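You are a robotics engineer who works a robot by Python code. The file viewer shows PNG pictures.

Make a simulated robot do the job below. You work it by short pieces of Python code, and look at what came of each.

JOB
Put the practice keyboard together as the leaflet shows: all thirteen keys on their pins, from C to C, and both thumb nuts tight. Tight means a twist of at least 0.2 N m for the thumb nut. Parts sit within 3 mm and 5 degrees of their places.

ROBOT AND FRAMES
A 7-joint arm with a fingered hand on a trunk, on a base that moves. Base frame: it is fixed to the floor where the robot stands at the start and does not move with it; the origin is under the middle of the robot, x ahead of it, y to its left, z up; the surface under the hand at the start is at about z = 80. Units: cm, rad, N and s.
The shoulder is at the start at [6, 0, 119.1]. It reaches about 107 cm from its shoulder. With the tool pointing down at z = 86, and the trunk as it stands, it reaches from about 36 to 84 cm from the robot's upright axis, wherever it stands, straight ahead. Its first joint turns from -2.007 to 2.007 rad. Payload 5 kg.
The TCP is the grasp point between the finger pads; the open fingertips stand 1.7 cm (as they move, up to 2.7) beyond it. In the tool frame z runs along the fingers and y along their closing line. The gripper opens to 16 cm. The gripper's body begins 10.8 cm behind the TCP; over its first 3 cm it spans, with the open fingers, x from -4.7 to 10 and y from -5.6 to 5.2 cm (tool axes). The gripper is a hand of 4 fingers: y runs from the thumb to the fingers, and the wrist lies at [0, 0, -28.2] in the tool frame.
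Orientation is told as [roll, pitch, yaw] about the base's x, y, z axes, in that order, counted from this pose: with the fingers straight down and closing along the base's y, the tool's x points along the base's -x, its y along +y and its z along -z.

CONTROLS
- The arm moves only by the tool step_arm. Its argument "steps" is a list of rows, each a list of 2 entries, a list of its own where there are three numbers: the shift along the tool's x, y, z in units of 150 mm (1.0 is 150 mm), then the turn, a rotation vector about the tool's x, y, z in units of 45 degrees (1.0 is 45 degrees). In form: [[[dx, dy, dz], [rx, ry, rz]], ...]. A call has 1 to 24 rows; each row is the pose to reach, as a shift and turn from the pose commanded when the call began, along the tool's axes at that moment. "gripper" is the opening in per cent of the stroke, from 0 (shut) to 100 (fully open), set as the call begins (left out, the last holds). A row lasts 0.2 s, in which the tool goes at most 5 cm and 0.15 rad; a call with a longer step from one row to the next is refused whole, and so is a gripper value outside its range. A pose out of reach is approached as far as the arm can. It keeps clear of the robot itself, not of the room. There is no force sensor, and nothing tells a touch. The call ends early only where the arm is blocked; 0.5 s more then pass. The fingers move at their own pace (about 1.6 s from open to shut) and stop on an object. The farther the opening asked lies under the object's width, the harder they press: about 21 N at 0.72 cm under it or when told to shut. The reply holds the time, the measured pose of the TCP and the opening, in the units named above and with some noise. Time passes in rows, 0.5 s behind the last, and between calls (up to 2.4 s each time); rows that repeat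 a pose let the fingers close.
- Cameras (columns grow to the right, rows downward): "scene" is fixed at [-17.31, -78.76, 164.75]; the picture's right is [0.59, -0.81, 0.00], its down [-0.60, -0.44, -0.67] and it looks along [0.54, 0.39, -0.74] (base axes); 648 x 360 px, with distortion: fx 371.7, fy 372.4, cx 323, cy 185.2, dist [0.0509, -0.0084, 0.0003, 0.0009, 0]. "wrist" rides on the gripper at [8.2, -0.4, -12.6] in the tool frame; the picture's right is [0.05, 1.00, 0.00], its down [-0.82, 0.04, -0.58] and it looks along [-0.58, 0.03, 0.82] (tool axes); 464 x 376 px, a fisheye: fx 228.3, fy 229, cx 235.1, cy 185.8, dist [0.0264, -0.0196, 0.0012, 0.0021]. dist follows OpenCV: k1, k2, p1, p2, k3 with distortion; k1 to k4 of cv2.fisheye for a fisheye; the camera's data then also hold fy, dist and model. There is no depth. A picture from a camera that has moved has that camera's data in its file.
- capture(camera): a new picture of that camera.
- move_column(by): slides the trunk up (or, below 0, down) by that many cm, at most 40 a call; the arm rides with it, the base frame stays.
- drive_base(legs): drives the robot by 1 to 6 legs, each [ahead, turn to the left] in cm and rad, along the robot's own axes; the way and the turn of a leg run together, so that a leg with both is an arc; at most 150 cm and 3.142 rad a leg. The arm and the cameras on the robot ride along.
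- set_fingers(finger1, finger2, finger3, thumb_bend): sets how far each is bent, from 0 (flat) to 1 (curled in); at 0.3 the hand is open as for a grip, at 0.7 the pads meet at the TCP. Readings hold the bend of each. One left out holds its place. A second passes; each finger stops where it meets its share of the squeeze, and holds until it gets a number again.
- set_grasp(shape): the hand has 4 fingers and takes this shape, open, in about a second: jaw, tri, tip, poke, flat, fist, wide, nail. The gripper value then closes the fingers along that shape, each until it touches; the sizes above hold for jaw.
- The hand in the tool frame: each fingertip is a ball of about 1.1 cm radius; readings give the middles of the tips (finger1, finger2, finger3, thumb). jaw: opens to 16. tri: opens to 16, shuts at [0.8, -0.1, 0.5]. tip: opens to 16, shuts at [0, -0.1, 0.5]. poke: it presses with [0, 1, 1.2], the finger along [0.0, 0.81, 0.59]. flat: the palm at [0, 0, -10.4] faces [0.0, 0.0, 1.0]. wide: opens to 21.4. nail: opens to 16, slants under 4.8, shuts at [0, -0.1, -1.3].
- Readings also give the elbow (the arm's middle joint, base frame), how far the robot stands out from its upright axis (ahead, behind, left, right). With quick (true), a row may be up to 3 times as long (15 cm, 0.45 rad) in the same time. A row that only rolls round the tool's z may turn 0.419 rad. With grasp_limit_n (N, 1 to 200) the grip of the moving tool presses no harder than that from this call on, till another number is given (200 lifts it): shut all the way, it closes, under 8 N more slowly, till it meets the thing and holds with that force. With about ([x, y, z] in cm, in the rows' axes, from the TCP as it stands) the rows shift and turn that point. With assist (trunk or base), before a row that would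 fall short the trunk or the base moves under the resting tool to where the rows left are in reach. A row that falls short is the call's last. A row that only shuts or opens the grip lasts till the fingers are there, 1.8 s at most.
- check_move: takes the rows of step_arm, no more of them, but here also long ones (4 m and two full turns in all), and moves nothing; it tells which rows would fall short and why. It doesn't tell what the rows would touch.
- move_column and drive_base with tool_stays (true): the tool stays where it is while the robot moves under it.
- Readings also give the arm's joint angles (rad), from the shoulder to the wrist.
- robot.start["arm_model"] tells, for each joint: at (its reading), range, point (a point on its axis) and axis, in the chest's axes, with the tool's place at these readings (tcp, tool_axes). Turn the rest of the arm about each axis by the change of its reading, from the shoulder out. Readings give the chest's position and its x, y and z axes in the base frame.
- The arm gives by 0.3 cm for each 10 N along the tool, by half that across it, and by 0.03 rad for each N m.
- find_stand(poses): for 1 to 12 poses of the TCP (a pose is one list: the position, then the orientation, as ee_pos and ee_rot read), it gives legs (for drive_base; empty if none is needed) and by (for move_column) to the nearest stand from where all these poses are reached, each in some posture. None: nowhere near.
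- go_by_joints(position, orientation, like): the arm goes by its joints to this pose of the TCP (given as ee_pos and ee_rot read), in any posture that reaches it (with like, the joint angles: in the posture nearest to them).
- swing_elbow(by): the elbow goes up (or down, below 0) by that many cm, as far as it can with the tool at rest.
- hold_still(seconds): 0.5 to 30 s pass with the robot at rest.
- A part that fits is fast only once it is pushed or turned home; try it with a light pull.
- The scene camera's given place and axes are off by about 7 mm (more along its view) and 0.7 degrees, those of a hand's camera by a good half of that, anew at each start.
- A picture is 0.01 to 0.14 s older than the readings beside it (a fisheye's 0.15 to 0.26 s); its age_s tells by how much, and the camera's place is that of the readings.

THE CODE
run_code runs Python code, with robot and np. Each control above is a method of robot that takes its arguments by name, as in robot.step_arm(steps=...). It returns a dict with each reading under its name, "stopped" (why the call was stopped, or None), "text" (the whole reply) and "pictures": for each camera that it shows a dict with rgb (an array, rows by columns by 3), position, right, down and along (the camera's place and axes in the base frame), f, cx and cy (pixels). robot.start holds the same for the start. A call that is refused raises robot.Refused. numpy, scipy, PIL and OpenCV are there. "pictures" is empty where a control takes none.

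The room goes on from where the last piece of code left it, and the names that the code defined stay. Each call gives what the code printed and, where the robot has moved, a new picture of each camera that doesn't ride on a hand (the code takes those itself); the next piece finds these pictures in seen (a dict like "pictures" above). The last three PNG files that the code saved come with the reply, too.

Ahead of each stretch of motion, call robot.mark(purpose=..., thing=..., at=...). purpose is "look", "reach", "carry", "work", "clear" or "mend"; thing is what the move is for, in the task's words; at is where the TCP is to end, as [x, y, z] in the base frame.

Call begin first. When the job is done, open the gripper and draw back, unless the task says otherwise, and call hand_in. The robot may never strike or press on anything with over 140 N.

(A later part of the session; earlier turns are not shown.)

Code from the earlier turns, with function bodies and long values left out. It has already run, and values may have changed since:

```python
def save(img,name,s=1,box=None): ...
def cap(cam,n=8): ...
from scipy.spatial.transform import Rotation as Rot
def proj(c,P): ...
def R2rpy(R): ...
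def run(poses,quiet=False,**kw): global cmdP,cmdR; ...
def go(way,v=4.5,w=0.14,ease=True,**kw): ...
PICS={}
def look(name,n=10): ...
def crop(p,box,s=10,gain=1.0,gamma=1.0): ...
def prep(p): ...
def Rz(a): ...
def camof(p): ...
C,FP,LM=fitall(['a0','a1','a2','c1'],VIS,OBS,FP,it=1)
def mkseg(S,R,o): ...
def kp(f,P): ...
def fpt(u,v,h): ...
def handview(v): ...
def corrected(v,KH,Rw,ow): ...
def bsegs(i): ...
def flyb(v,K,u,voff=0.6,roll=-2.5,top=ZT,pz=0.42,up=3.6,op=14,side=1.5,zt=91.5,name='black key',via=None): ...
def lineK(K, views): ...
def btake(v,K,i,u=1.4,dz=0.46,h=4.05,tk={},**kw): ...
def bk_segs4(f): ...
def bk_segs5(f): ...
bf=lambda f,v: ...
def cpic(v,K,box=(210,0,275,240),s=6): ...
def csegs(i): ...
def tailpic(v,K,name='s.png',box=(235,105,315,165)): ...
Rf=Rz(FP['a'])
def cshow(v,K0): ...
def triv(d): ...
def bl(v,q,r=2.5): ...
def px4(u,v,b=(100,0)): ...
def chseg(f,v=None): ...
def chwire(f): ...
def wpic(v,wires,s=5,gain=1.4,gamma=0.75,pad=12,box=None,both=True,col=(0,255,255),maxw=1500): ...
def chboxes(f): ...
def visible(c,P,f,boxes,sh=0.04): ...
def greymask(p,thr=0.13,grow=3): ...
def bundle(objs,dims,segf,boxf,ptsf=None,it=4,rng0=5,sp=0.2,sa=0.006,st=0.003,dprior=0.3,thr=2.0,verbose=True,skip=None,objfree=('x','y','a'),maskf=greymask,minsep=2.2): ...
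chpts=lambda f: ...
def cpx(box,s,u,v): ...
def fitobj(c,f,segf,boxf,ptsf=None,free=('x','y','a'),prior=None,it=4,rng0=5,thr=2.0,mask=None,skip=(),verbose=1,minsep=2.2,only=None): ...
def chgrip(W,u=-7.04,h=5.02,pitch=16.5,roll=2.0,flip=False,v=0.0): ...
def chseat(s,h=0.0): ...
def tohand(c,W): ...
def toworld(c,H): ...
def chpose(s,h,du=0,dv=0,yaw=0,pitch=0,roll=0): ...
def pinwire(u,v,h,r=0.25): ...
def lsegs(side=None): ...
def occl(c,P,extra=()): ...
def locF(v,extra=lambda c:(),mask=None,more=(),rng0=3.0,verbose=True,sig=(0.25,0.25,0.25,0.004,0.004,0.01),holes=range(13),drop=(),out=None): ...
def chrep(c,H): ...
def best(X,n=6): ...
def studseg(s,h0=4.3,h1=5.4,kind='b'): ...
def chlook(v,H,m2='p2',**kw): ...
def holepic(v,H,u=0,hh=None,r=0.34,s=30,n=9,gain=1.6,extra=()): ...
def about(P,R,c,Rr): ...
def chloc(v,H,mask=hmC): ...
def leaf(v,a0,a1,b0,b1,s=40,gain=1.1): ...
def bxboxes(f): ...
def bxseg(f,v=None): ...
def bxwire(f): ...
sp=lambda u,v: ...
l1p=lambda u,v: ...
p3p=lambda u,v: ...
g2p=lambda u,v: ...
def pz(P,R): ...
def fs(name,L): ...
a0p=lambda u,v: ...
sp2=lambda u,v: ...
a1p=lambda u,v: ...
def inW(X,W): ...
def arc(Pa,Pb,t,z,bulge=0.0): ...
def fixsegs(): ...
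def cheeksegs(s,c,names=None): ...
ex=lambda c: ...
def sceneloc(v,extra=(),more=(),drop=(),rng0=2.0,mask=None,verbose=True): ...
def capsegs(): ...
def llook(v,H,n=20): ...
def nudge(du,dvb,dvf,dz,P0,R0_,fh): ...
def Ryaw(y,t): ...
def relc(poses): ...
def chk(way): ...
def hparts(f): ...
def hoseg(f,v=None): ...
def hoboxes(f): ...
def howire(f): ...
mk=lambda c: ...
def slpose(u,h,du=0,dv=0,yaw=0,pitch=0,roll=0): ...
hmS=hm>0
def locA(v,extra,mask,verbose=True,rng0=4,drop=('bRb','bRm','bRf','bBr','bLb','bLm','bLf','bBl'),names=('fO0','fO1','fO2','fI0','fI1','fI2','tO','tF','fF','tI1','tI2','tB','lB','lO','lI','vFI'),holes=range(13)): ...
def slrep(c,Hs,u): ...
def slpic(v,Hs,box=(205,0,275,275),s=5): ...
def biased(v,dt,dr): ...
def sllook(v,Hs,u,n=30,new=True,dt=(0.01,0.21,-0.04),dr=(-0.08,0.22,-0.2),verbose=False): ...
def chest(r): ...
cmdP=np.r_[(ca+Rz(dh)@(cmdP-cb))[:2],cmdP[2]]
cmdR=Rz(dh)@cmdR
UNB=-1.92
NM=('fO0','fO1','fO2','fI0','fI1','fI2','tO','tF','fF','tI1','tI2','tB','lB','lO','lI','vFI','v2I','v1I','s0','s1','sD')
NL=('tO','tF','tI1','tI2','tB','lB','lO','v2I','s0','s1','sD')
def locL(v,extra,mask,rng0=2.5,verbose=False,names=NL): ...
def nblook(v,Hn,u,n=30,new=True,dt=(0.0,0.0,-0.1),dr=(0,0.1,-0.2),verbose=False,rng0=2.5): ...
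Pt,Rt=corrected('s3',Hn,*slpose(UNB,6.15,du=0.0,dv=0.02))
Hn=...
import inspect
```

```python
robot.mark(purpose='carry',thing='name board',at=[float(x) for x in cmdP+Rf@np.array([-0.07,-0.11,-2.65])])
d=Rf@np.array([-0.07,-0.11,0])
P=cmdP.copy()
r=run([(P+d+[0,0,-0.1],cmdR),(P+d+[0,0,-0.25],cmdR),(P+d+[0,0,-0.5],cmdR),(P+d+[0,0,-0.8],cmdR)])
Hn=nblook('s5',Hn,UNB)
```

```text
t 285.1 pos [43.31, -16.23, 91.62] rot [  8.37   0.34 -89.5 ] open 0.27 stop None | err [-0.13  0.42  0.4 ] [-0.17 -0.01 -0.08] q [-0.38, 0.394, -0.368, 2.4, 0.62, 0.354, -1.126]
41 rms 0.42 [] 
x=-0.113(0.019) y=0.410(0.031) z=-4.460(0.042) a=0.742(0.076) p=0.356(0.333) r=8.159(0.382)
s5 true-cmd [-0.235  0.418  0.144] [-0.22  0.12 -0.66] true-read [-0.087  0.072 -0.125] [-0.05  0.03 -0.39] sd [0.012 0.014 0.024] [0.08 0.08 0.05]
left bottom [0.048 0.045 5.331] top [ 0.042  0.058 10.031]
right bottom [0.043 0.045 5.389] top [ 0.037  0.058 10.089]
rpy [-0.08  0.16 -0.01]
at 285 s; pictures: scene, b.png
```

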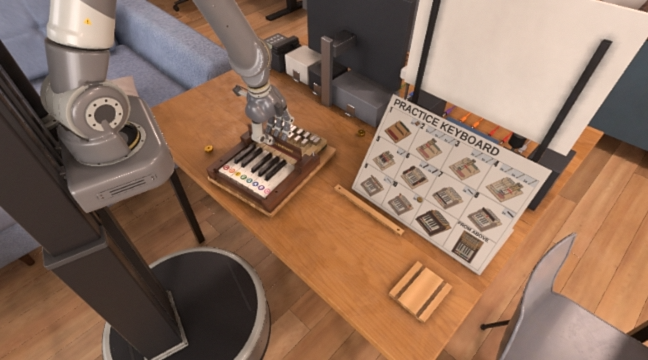

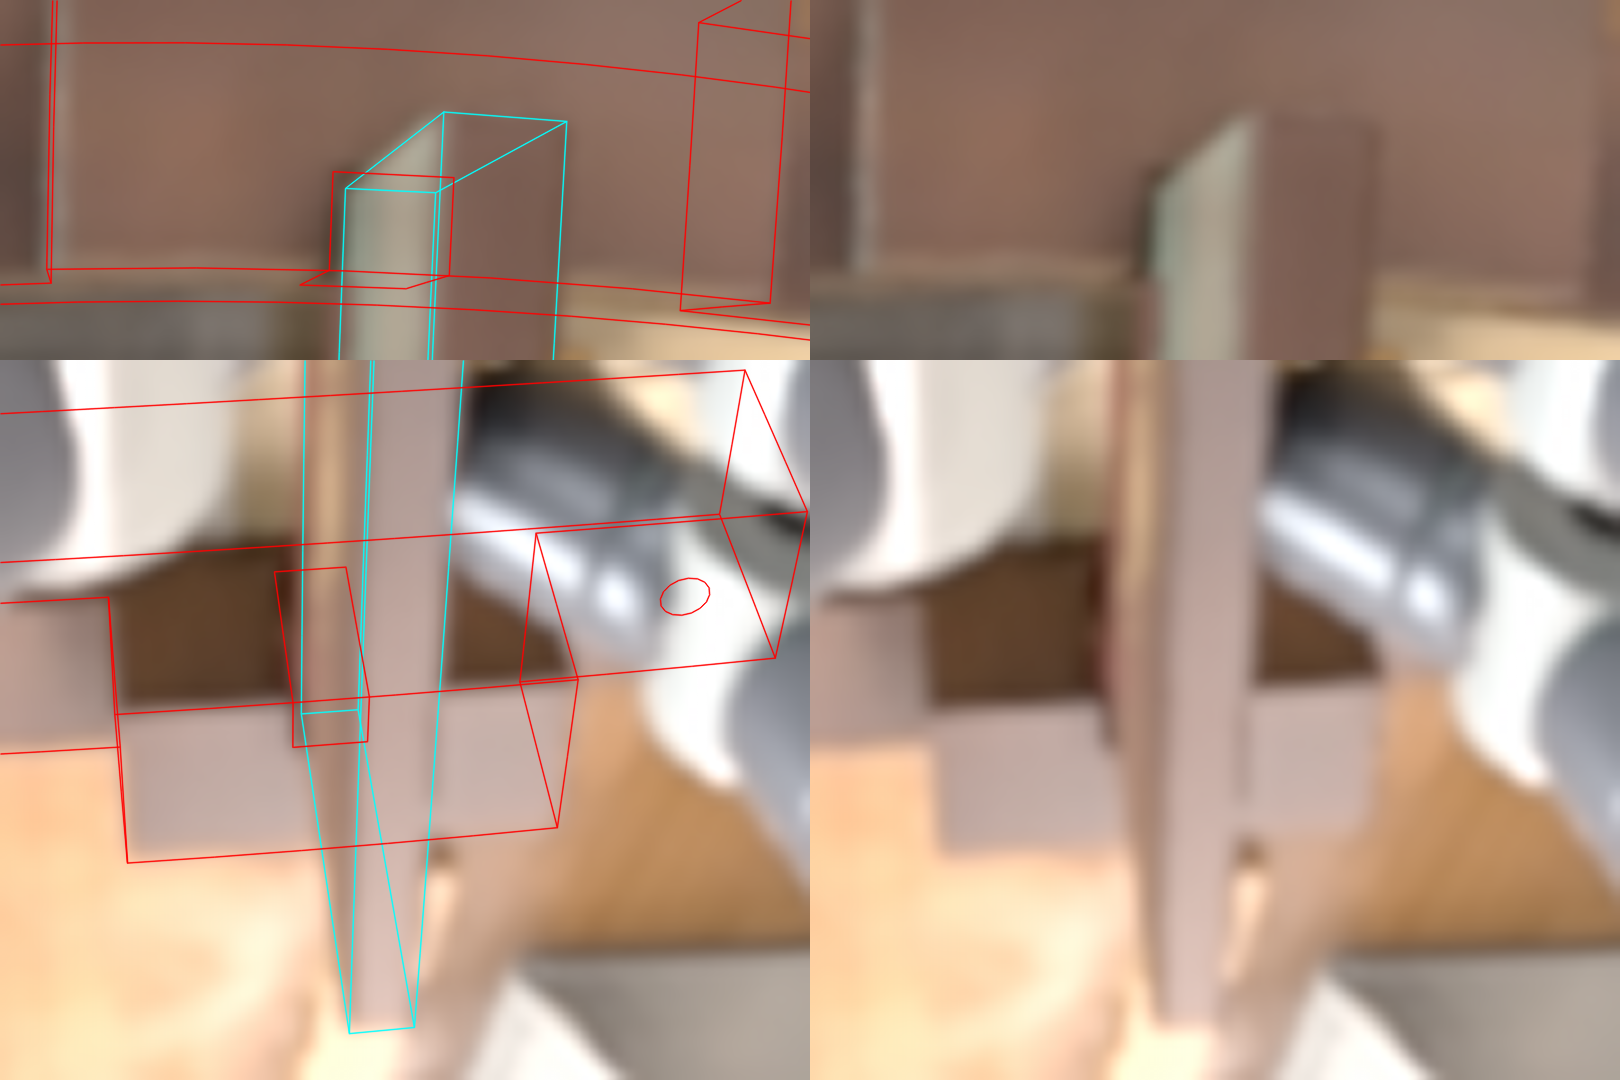

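```python
P=cmdP.copy(); d=Rf@np.array([-0.02,-0.02,0])
r=run([(P+d+[0,0,-z],cmdR) for z in (0.4,0.9,1.4,1.75,1.9)])
Hn=nblook('s6',Hn,UNB)
```

```text
t 286.4 pos [43.28, -16.37, 89.76] rot [  8.37   0.34 -89.5 ] open 0.28 stop None | err [-0.14  0.3   0.44] [-0.17 -0.01 -0.08] q [-0.312, 0.442, -0.298, 2.396, 0.716, 0.3, -1.201]
39 rms 0.45 [] 
x=-0.090(0.027) y=0.405(0.033) z=-4.449(0.043) a=0.669(0.077) p=0.441(0.369) r=8.164(0.403)
s6 true-cmd [-0.199  0.365  0.154] [-0.3   0.25 -0.5 ] true-read [-0.066  0.179 -0.085] [-0.12  0.16 -0.22] sd [0.014 0.014 0.023] [0.12 0.22 0.05]
left bottom [ 0.043 -0.011  3.427] top [0.047 0.014 8.127]
right bottom [ 0.067 -0.011  3.537] top [0.072 0.015 8.237]
rpy [0.06 0.31 0.07]
at 286 s; pictures: scene, b.png
```

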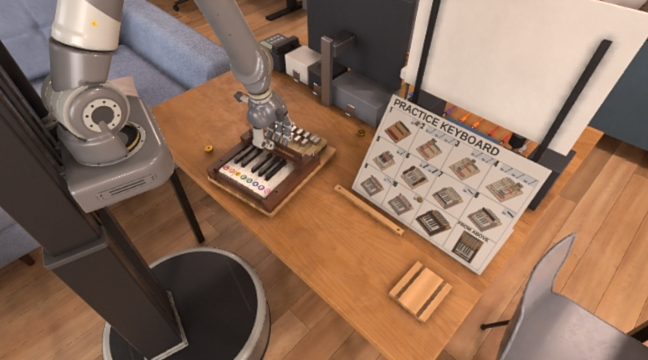

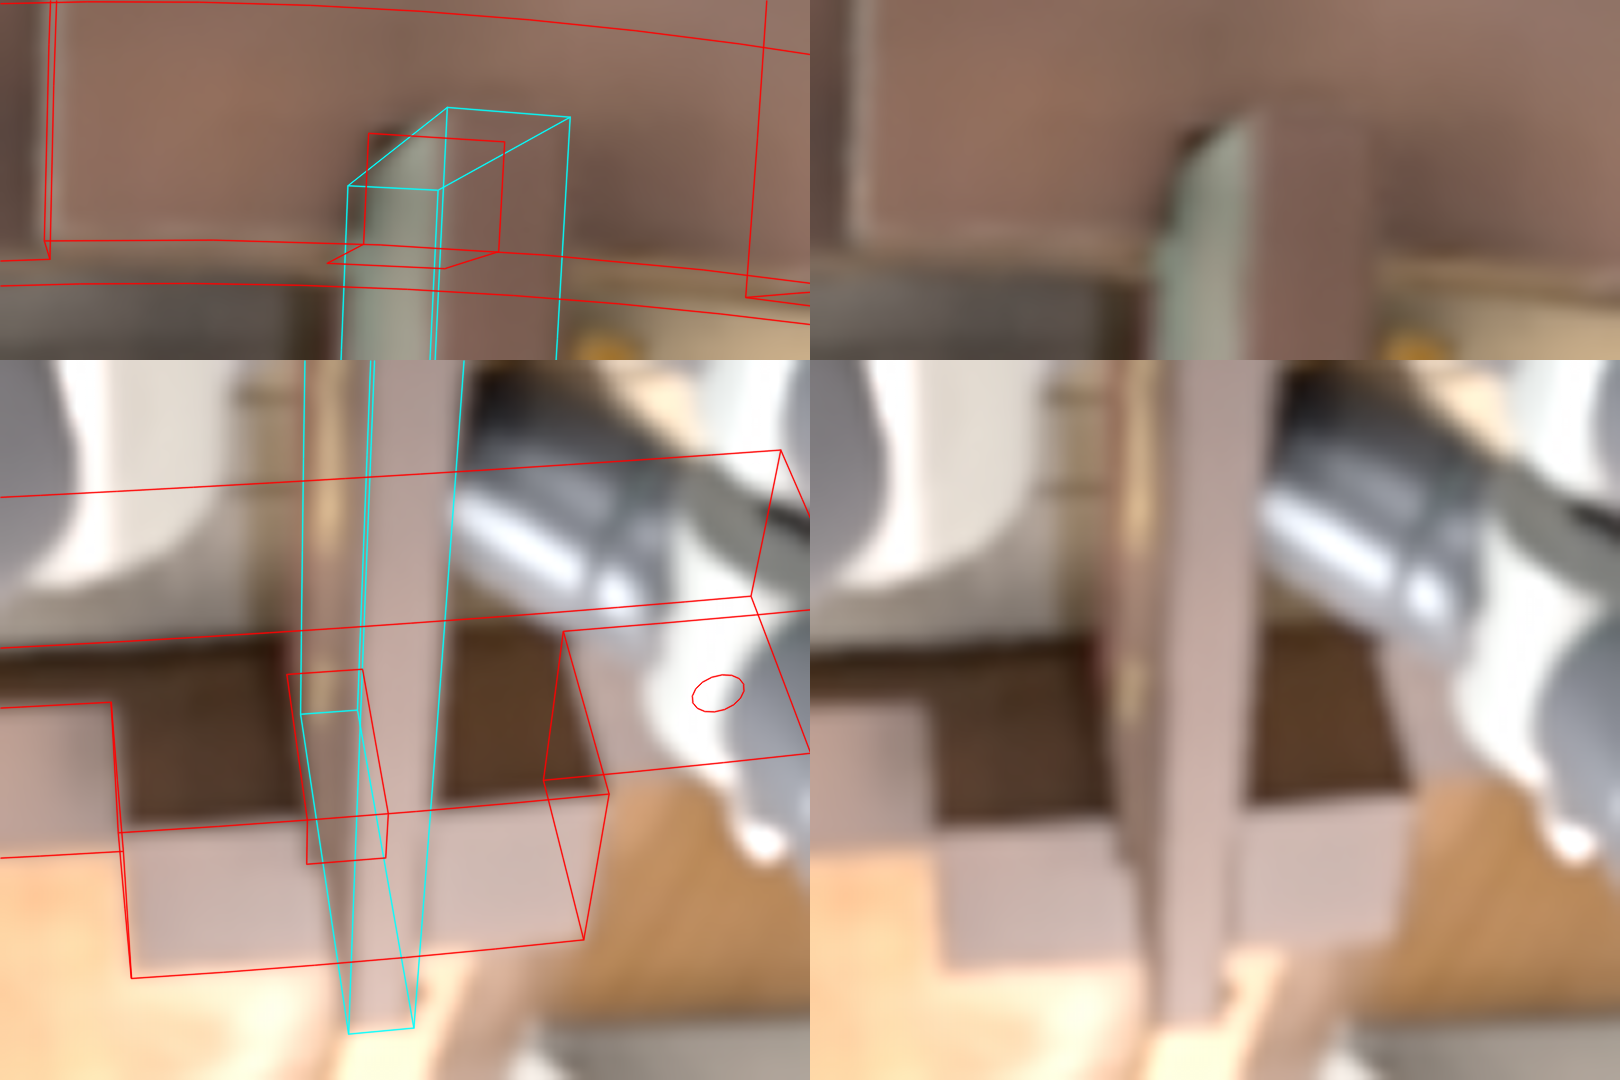

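```python
vs=['p3','p4b','p8','g1','g2','r1','r2','s1','s3']
ims=[np.clip(PICS[v]['rgb'],0,255).astype(np.uint8) for v in vs]
save(np.vstack([np.hstack(ims[i*3:i*3+3]) for i in range(3)]),'a.png')
print([ (v, v in C) for v in vs])
```

```text
[('p3', True), ('p4b', True), ('p8', False), ('g1', True), ('g2', True), ('r1', True), ('r2', True), ('s1', True), ('s3', True)]
at 286 s; pictures: a.png
```

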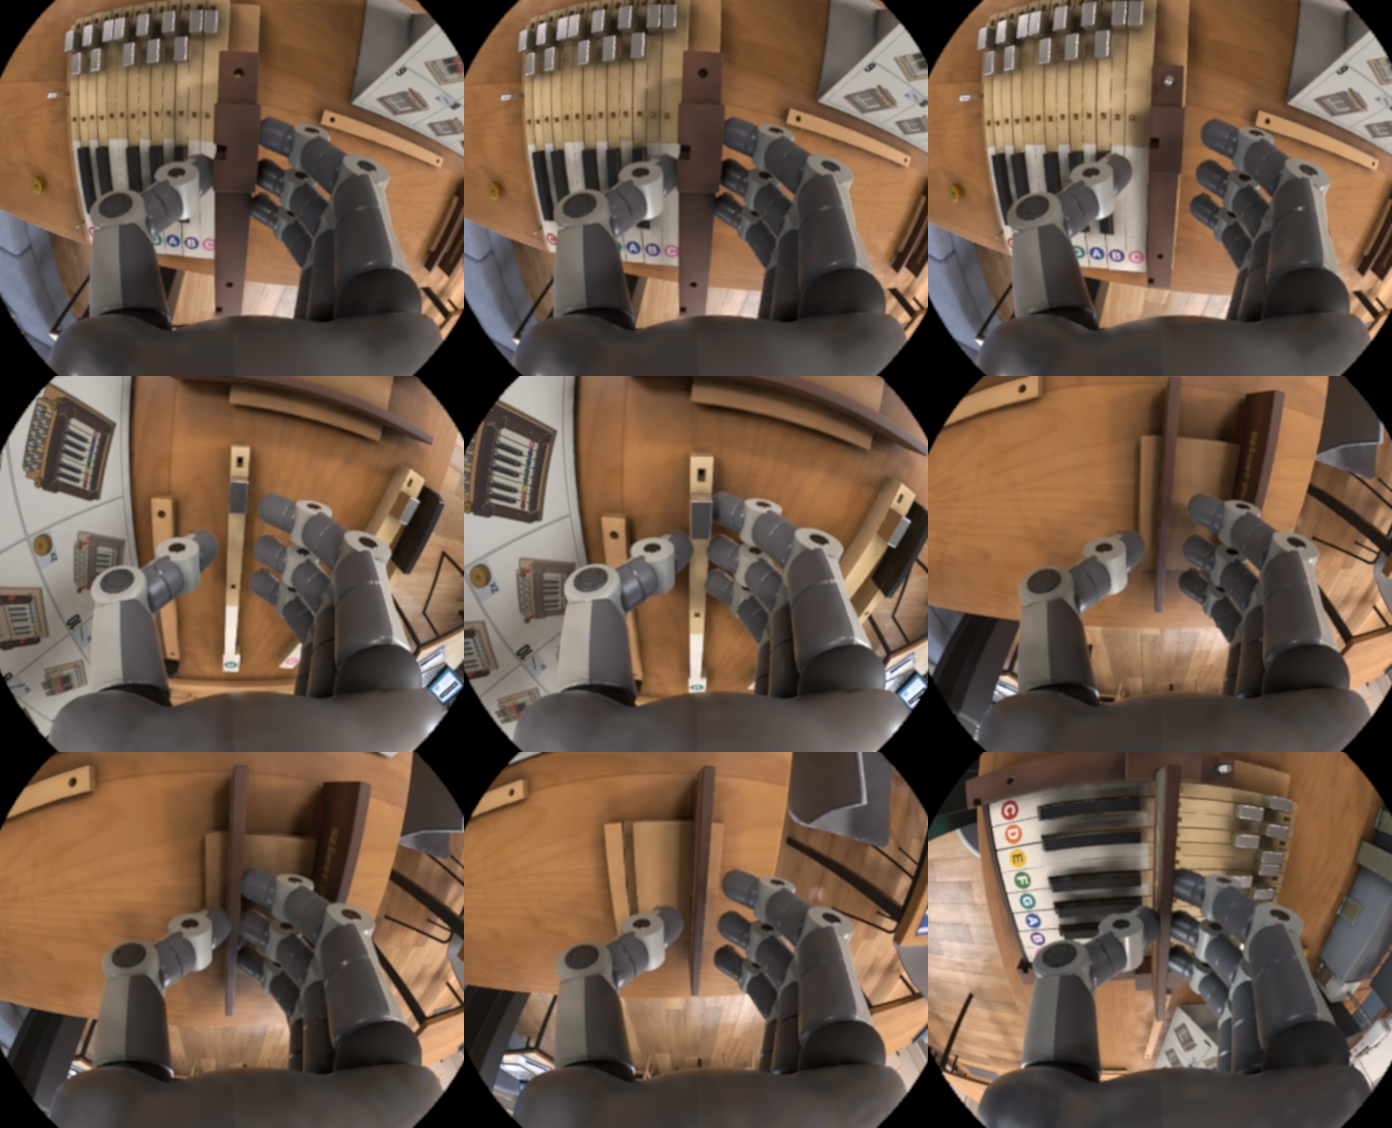

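```python
a=crop(PICS['p8'],(310,95,464,185),9,1.2,0.85)
b=crop(PICS['p3'],(310,95,464,185),9,1.2,0.85)
save(np.vstack([a,b]),'a.png')
a=crop(PICS['g1'],(130,105,200,305),6,1.3,0.85); b=crop(PICS['g2'],(120,115,190,315),6,1.3,0.85); c_=crop(PICS['g1'],(0,0,140,200),6,1.3,0.85)
save(np.hstack([a,b,c_]),'b.png')
a=crop(PICS['r2'],(0,0,120,80),8,1.3,0.85); b=crop(PICS['s1'],(0,0,120,80),8,1.3,0.85);
S_=cap('scene',12); PICS['S20']=S_
c_=crop(S_,(310,170,430,250),8,1.1,0.9); d_=crop(PICS['r1'],(0,0,120,80),8,1.3,0.85)
save(np.vstack([np.hstack([a,b]),np.hstack([c_,d_])]),'c.png')
```

```text
at 286 s; pictures: a.png, b.png, c.png
```

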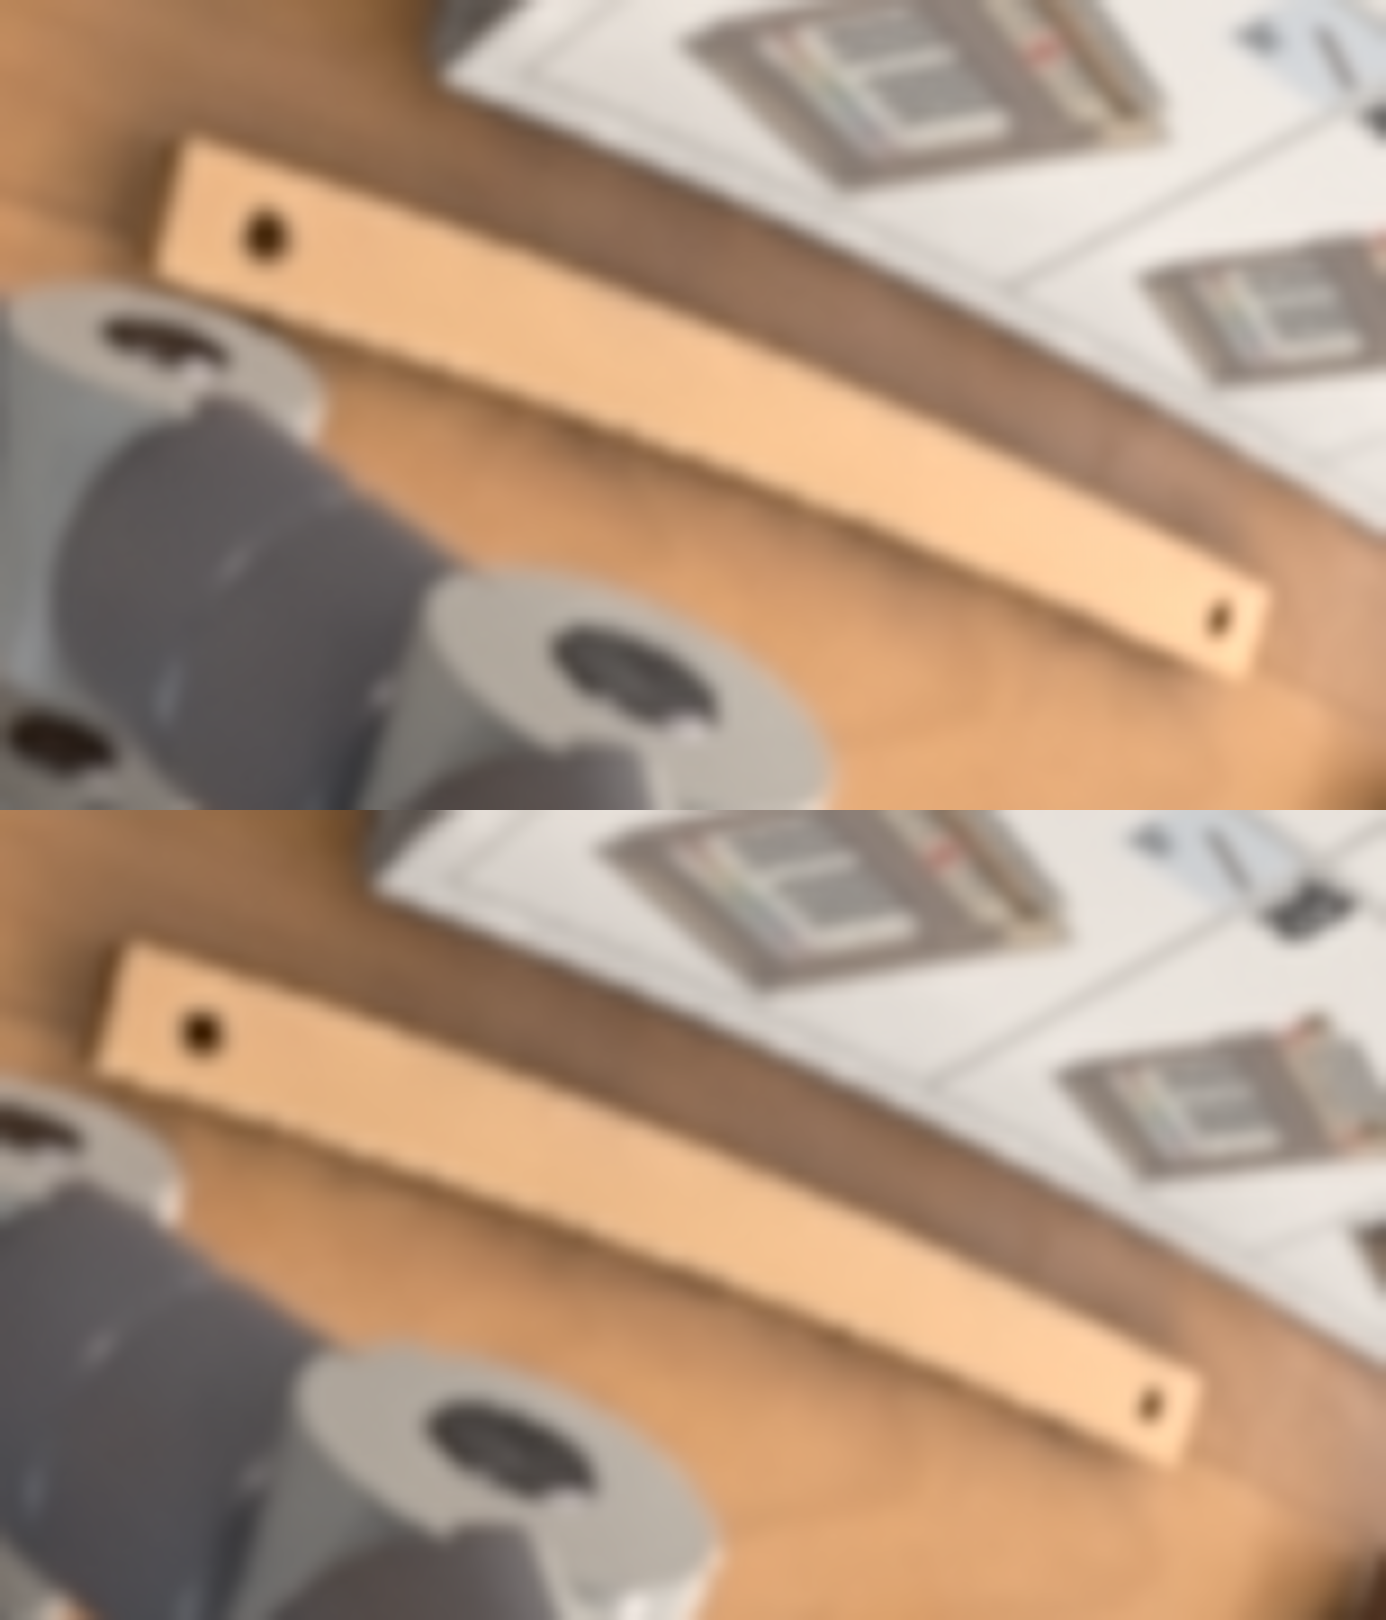

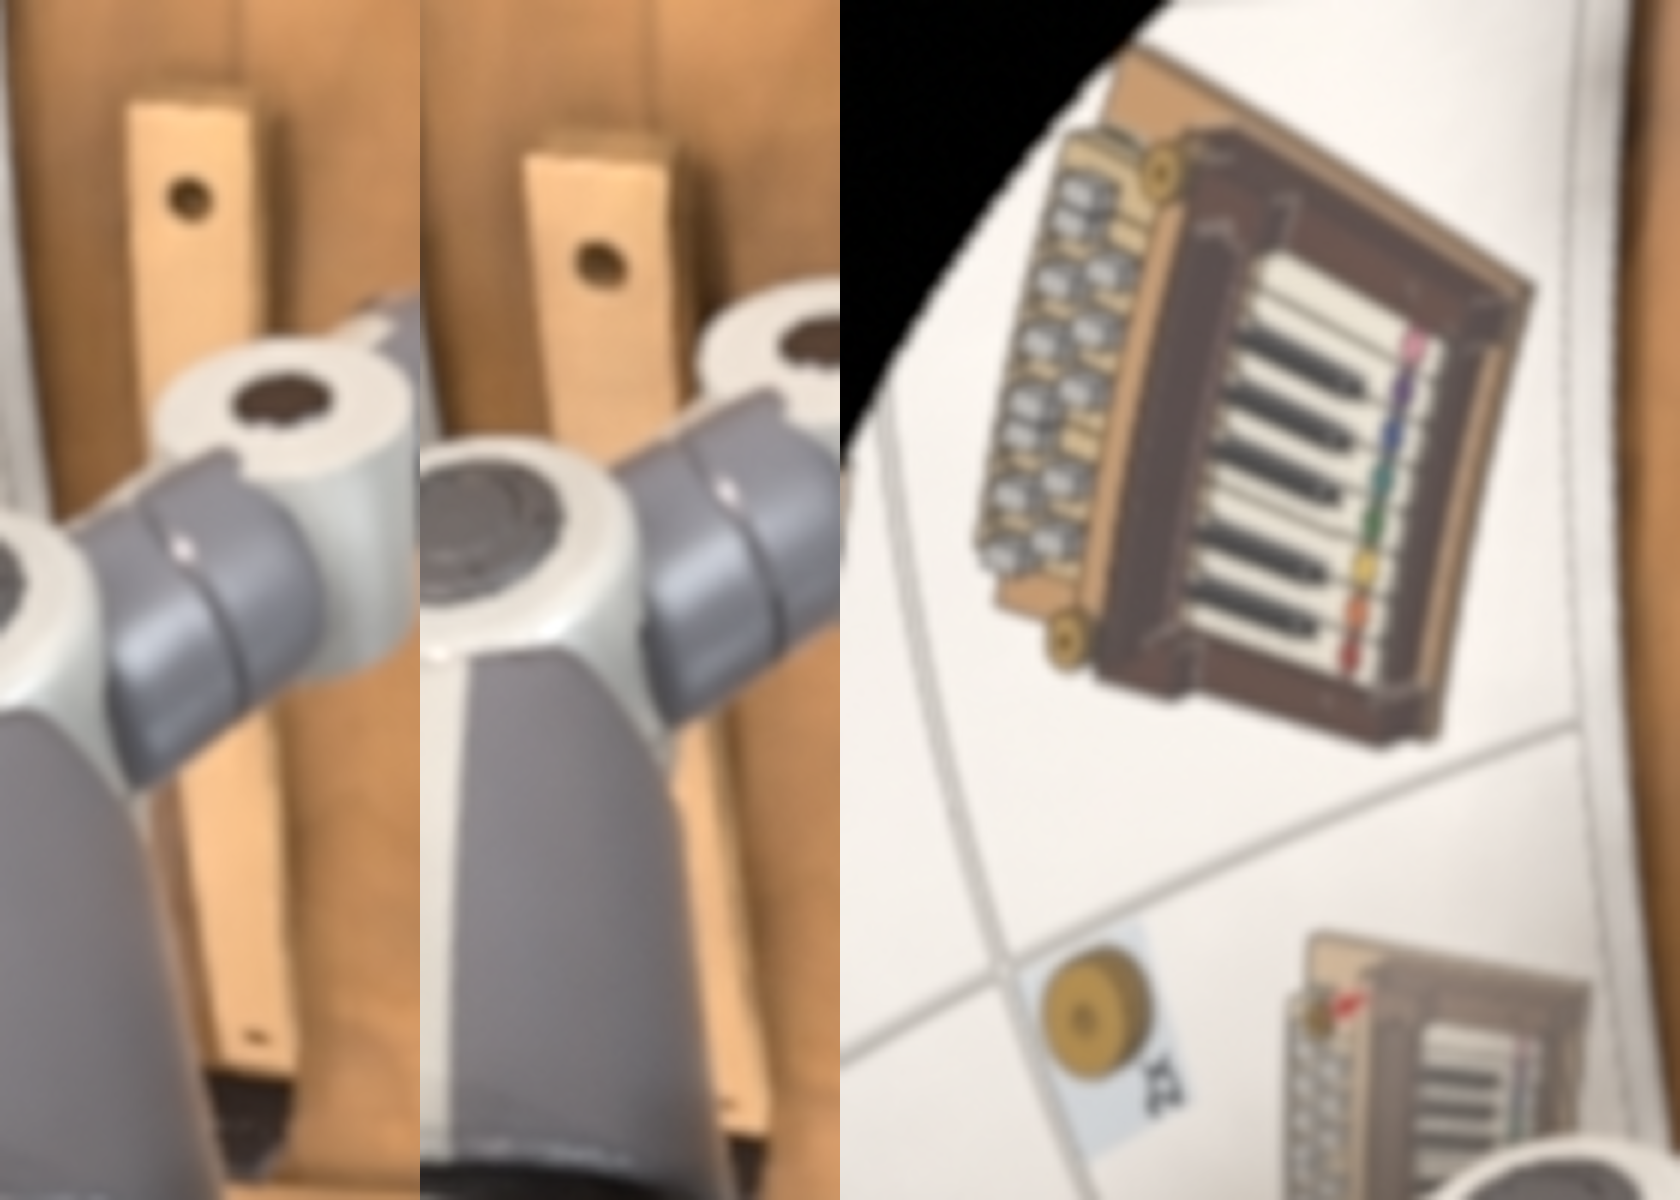

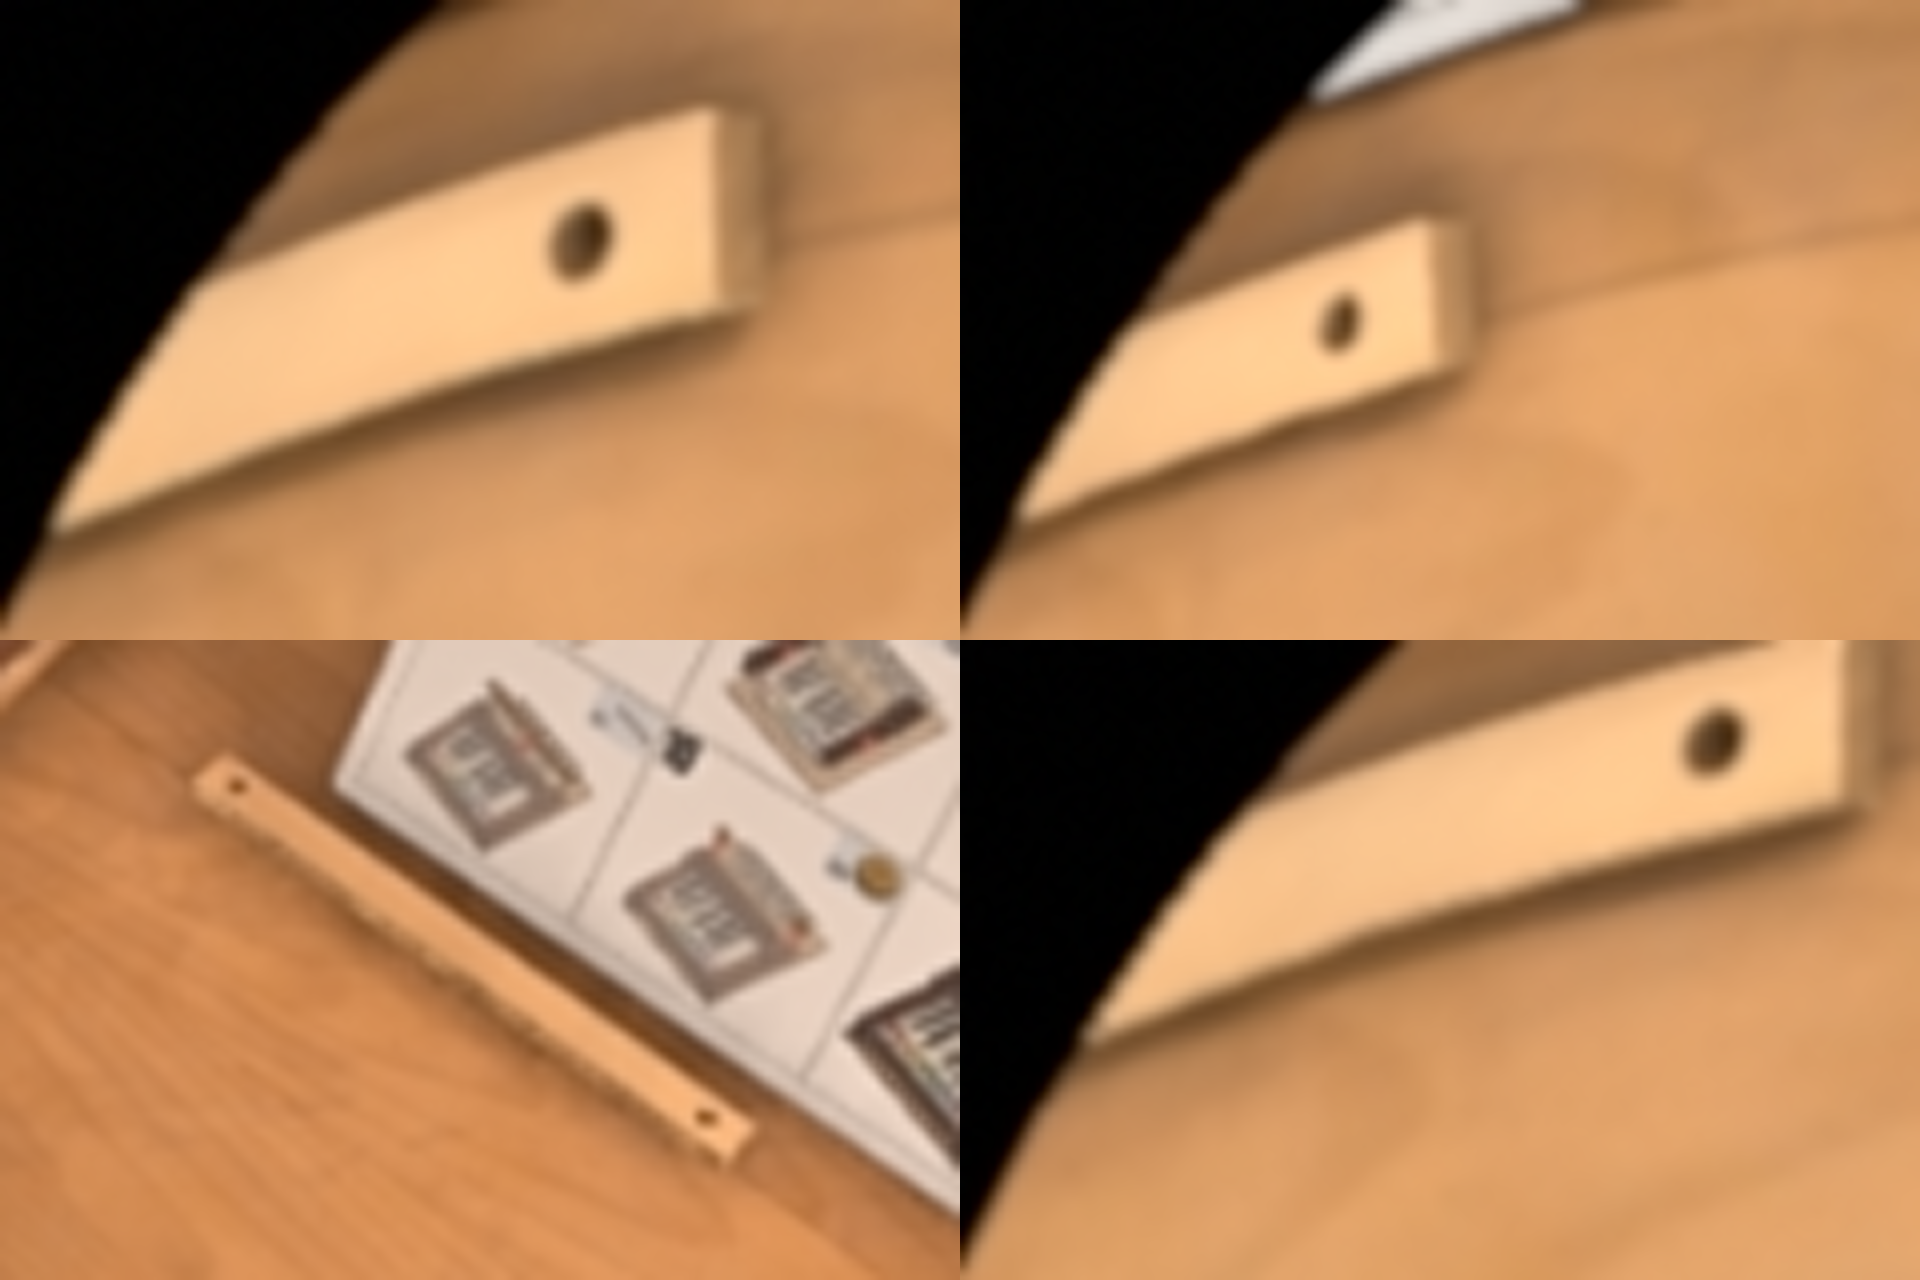

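```python
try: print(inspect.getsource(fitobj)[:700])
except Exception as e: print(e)
print(FP)
RL=dict(x=44.45,y=-49.85,z=79.74,a=np.arctan2(21.5,3.1),L=24.5,t=2.0,H=0.95,p=0,r=0)
def rlpts(f): return kp(f,[[10.86,0,f['H']],[-10.86,0,f['H']]])
for v in ['p3','p4b','g1','g2']:
    try:
        f=fitobj(C[v],RL,bxseg,bxboxes,rlpts,free=('x','y','a','L','t','H'),prior=dict(a=0.02,H=0.1),verbose=1,rng0=3.0); print(v)
    except Exception as e: print(v,e)
ims=[wpic(v,bxwire(RL),5,both=False,box=b) for v,b in (('p3',(310,95,464,185)),('p4b',(310,95,464,185)),('r2',(0,0,154,90)),('s1',(0,0,154,90)))]
save(np.vstack([np.hstack(ims[:2]),np.hstack(ims[2:])]),'a.png')
ims=[wpic(v,bxwire(RL),6,both=False,box=b) for v,b in (('g1',(100,105,200,305)),('g2',(90,115,190,315)))]
save(np.hstack(ims),'b.png')
ims=[]
for v,X in (('q1',(71.34,-31.1,80.6)),('q2',(71.34,-31.1,80.6)),('a0',(71.34,-31.1,80.6)),('a1',(71.34,-31.1,80.6)),('p1',(34.85,5.84,80.6)),('p2',(34.85,5.84,80.6)),('o6',(34.85,5.84,80.6)),('p3',(34.85,5.84,80.6))):
    c=C[v] if v in C else camof(PICS[v]); uv=np.round(proj(c,X)).astype(int); uv=np.clip(uv,18,[446,358]); ims.append(crop(c,np.r_[uv-18,uv+18],12,1.4,0.8)); print(v,uv,np.round(np.array(X)-c['position'],1))
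save(np.vstack([np.hstack(ims[:4]),np.hstack(ims[4:])]),'c.png')
```

```text
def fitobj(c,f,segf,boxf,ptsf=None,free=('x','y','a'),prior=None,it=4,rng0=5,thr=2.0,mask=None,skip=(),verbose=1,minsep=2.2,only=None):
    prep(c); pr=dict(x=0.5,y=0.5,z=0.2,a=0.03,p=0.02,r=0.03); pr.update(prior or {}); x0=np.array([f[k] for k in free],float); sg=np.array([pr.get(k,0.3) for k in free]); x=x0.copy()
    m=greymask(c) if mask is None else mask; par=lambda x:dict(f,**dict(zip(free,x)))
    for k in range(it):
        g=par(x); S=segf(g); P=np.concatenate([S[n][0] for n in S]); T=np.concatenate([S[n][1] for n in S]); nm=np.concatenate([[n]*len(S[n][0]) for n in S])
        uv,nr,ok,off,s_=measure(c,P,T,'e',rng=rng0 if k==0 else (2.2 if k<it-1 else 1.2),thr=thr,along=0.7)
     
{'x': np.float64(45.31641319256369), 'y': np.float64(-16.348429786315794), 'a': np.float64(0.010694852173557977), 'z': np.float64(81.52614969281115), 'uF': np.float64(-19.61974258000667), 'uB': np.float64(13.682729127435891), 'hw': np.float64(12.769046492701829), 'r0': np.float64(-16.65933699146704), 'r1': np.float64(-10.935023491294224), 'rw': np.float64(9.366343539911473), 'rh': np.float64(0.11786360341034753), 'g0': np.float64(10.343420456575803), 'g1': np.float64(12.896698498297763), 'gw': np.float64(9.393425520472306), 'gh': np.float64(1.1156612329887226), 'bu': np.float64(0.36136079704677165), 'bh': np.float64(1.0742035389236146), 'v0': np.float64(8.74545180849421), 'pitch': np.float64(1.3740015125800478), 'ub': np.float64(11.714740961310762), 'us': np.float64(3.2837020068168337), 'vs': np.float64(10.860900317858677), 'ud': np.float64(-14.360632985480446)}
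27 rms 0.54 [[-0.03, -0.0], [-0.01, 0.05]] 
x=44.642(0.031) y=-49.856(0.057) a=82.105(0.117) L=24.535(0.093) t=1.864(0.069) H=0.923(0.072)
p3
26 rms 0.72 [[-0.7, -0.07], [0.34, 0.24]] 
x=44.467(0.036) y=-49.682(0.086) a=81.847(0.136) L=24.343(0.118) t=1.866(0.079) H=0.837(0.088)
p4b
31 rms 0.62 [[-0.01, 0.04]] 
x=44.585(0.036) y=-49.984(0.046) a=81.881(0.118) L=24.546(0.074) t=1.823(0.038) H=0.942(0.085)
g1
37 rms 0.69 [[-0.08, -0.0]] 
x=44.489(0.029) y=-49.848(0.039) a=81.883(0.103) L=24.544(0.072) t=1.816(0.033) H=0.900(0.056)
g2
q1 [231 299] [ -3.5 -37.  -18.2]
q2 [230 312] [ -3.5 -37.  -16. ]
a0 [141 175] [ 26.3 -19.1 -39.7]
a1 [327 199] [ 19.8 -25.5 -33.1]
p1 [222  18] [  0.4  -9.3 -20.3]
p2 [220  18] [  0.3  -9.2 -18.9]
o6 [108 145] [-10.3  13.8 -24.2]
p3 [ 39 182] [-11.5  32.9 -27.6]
at 286 s; pictures: a.png, b.png, c.png
```

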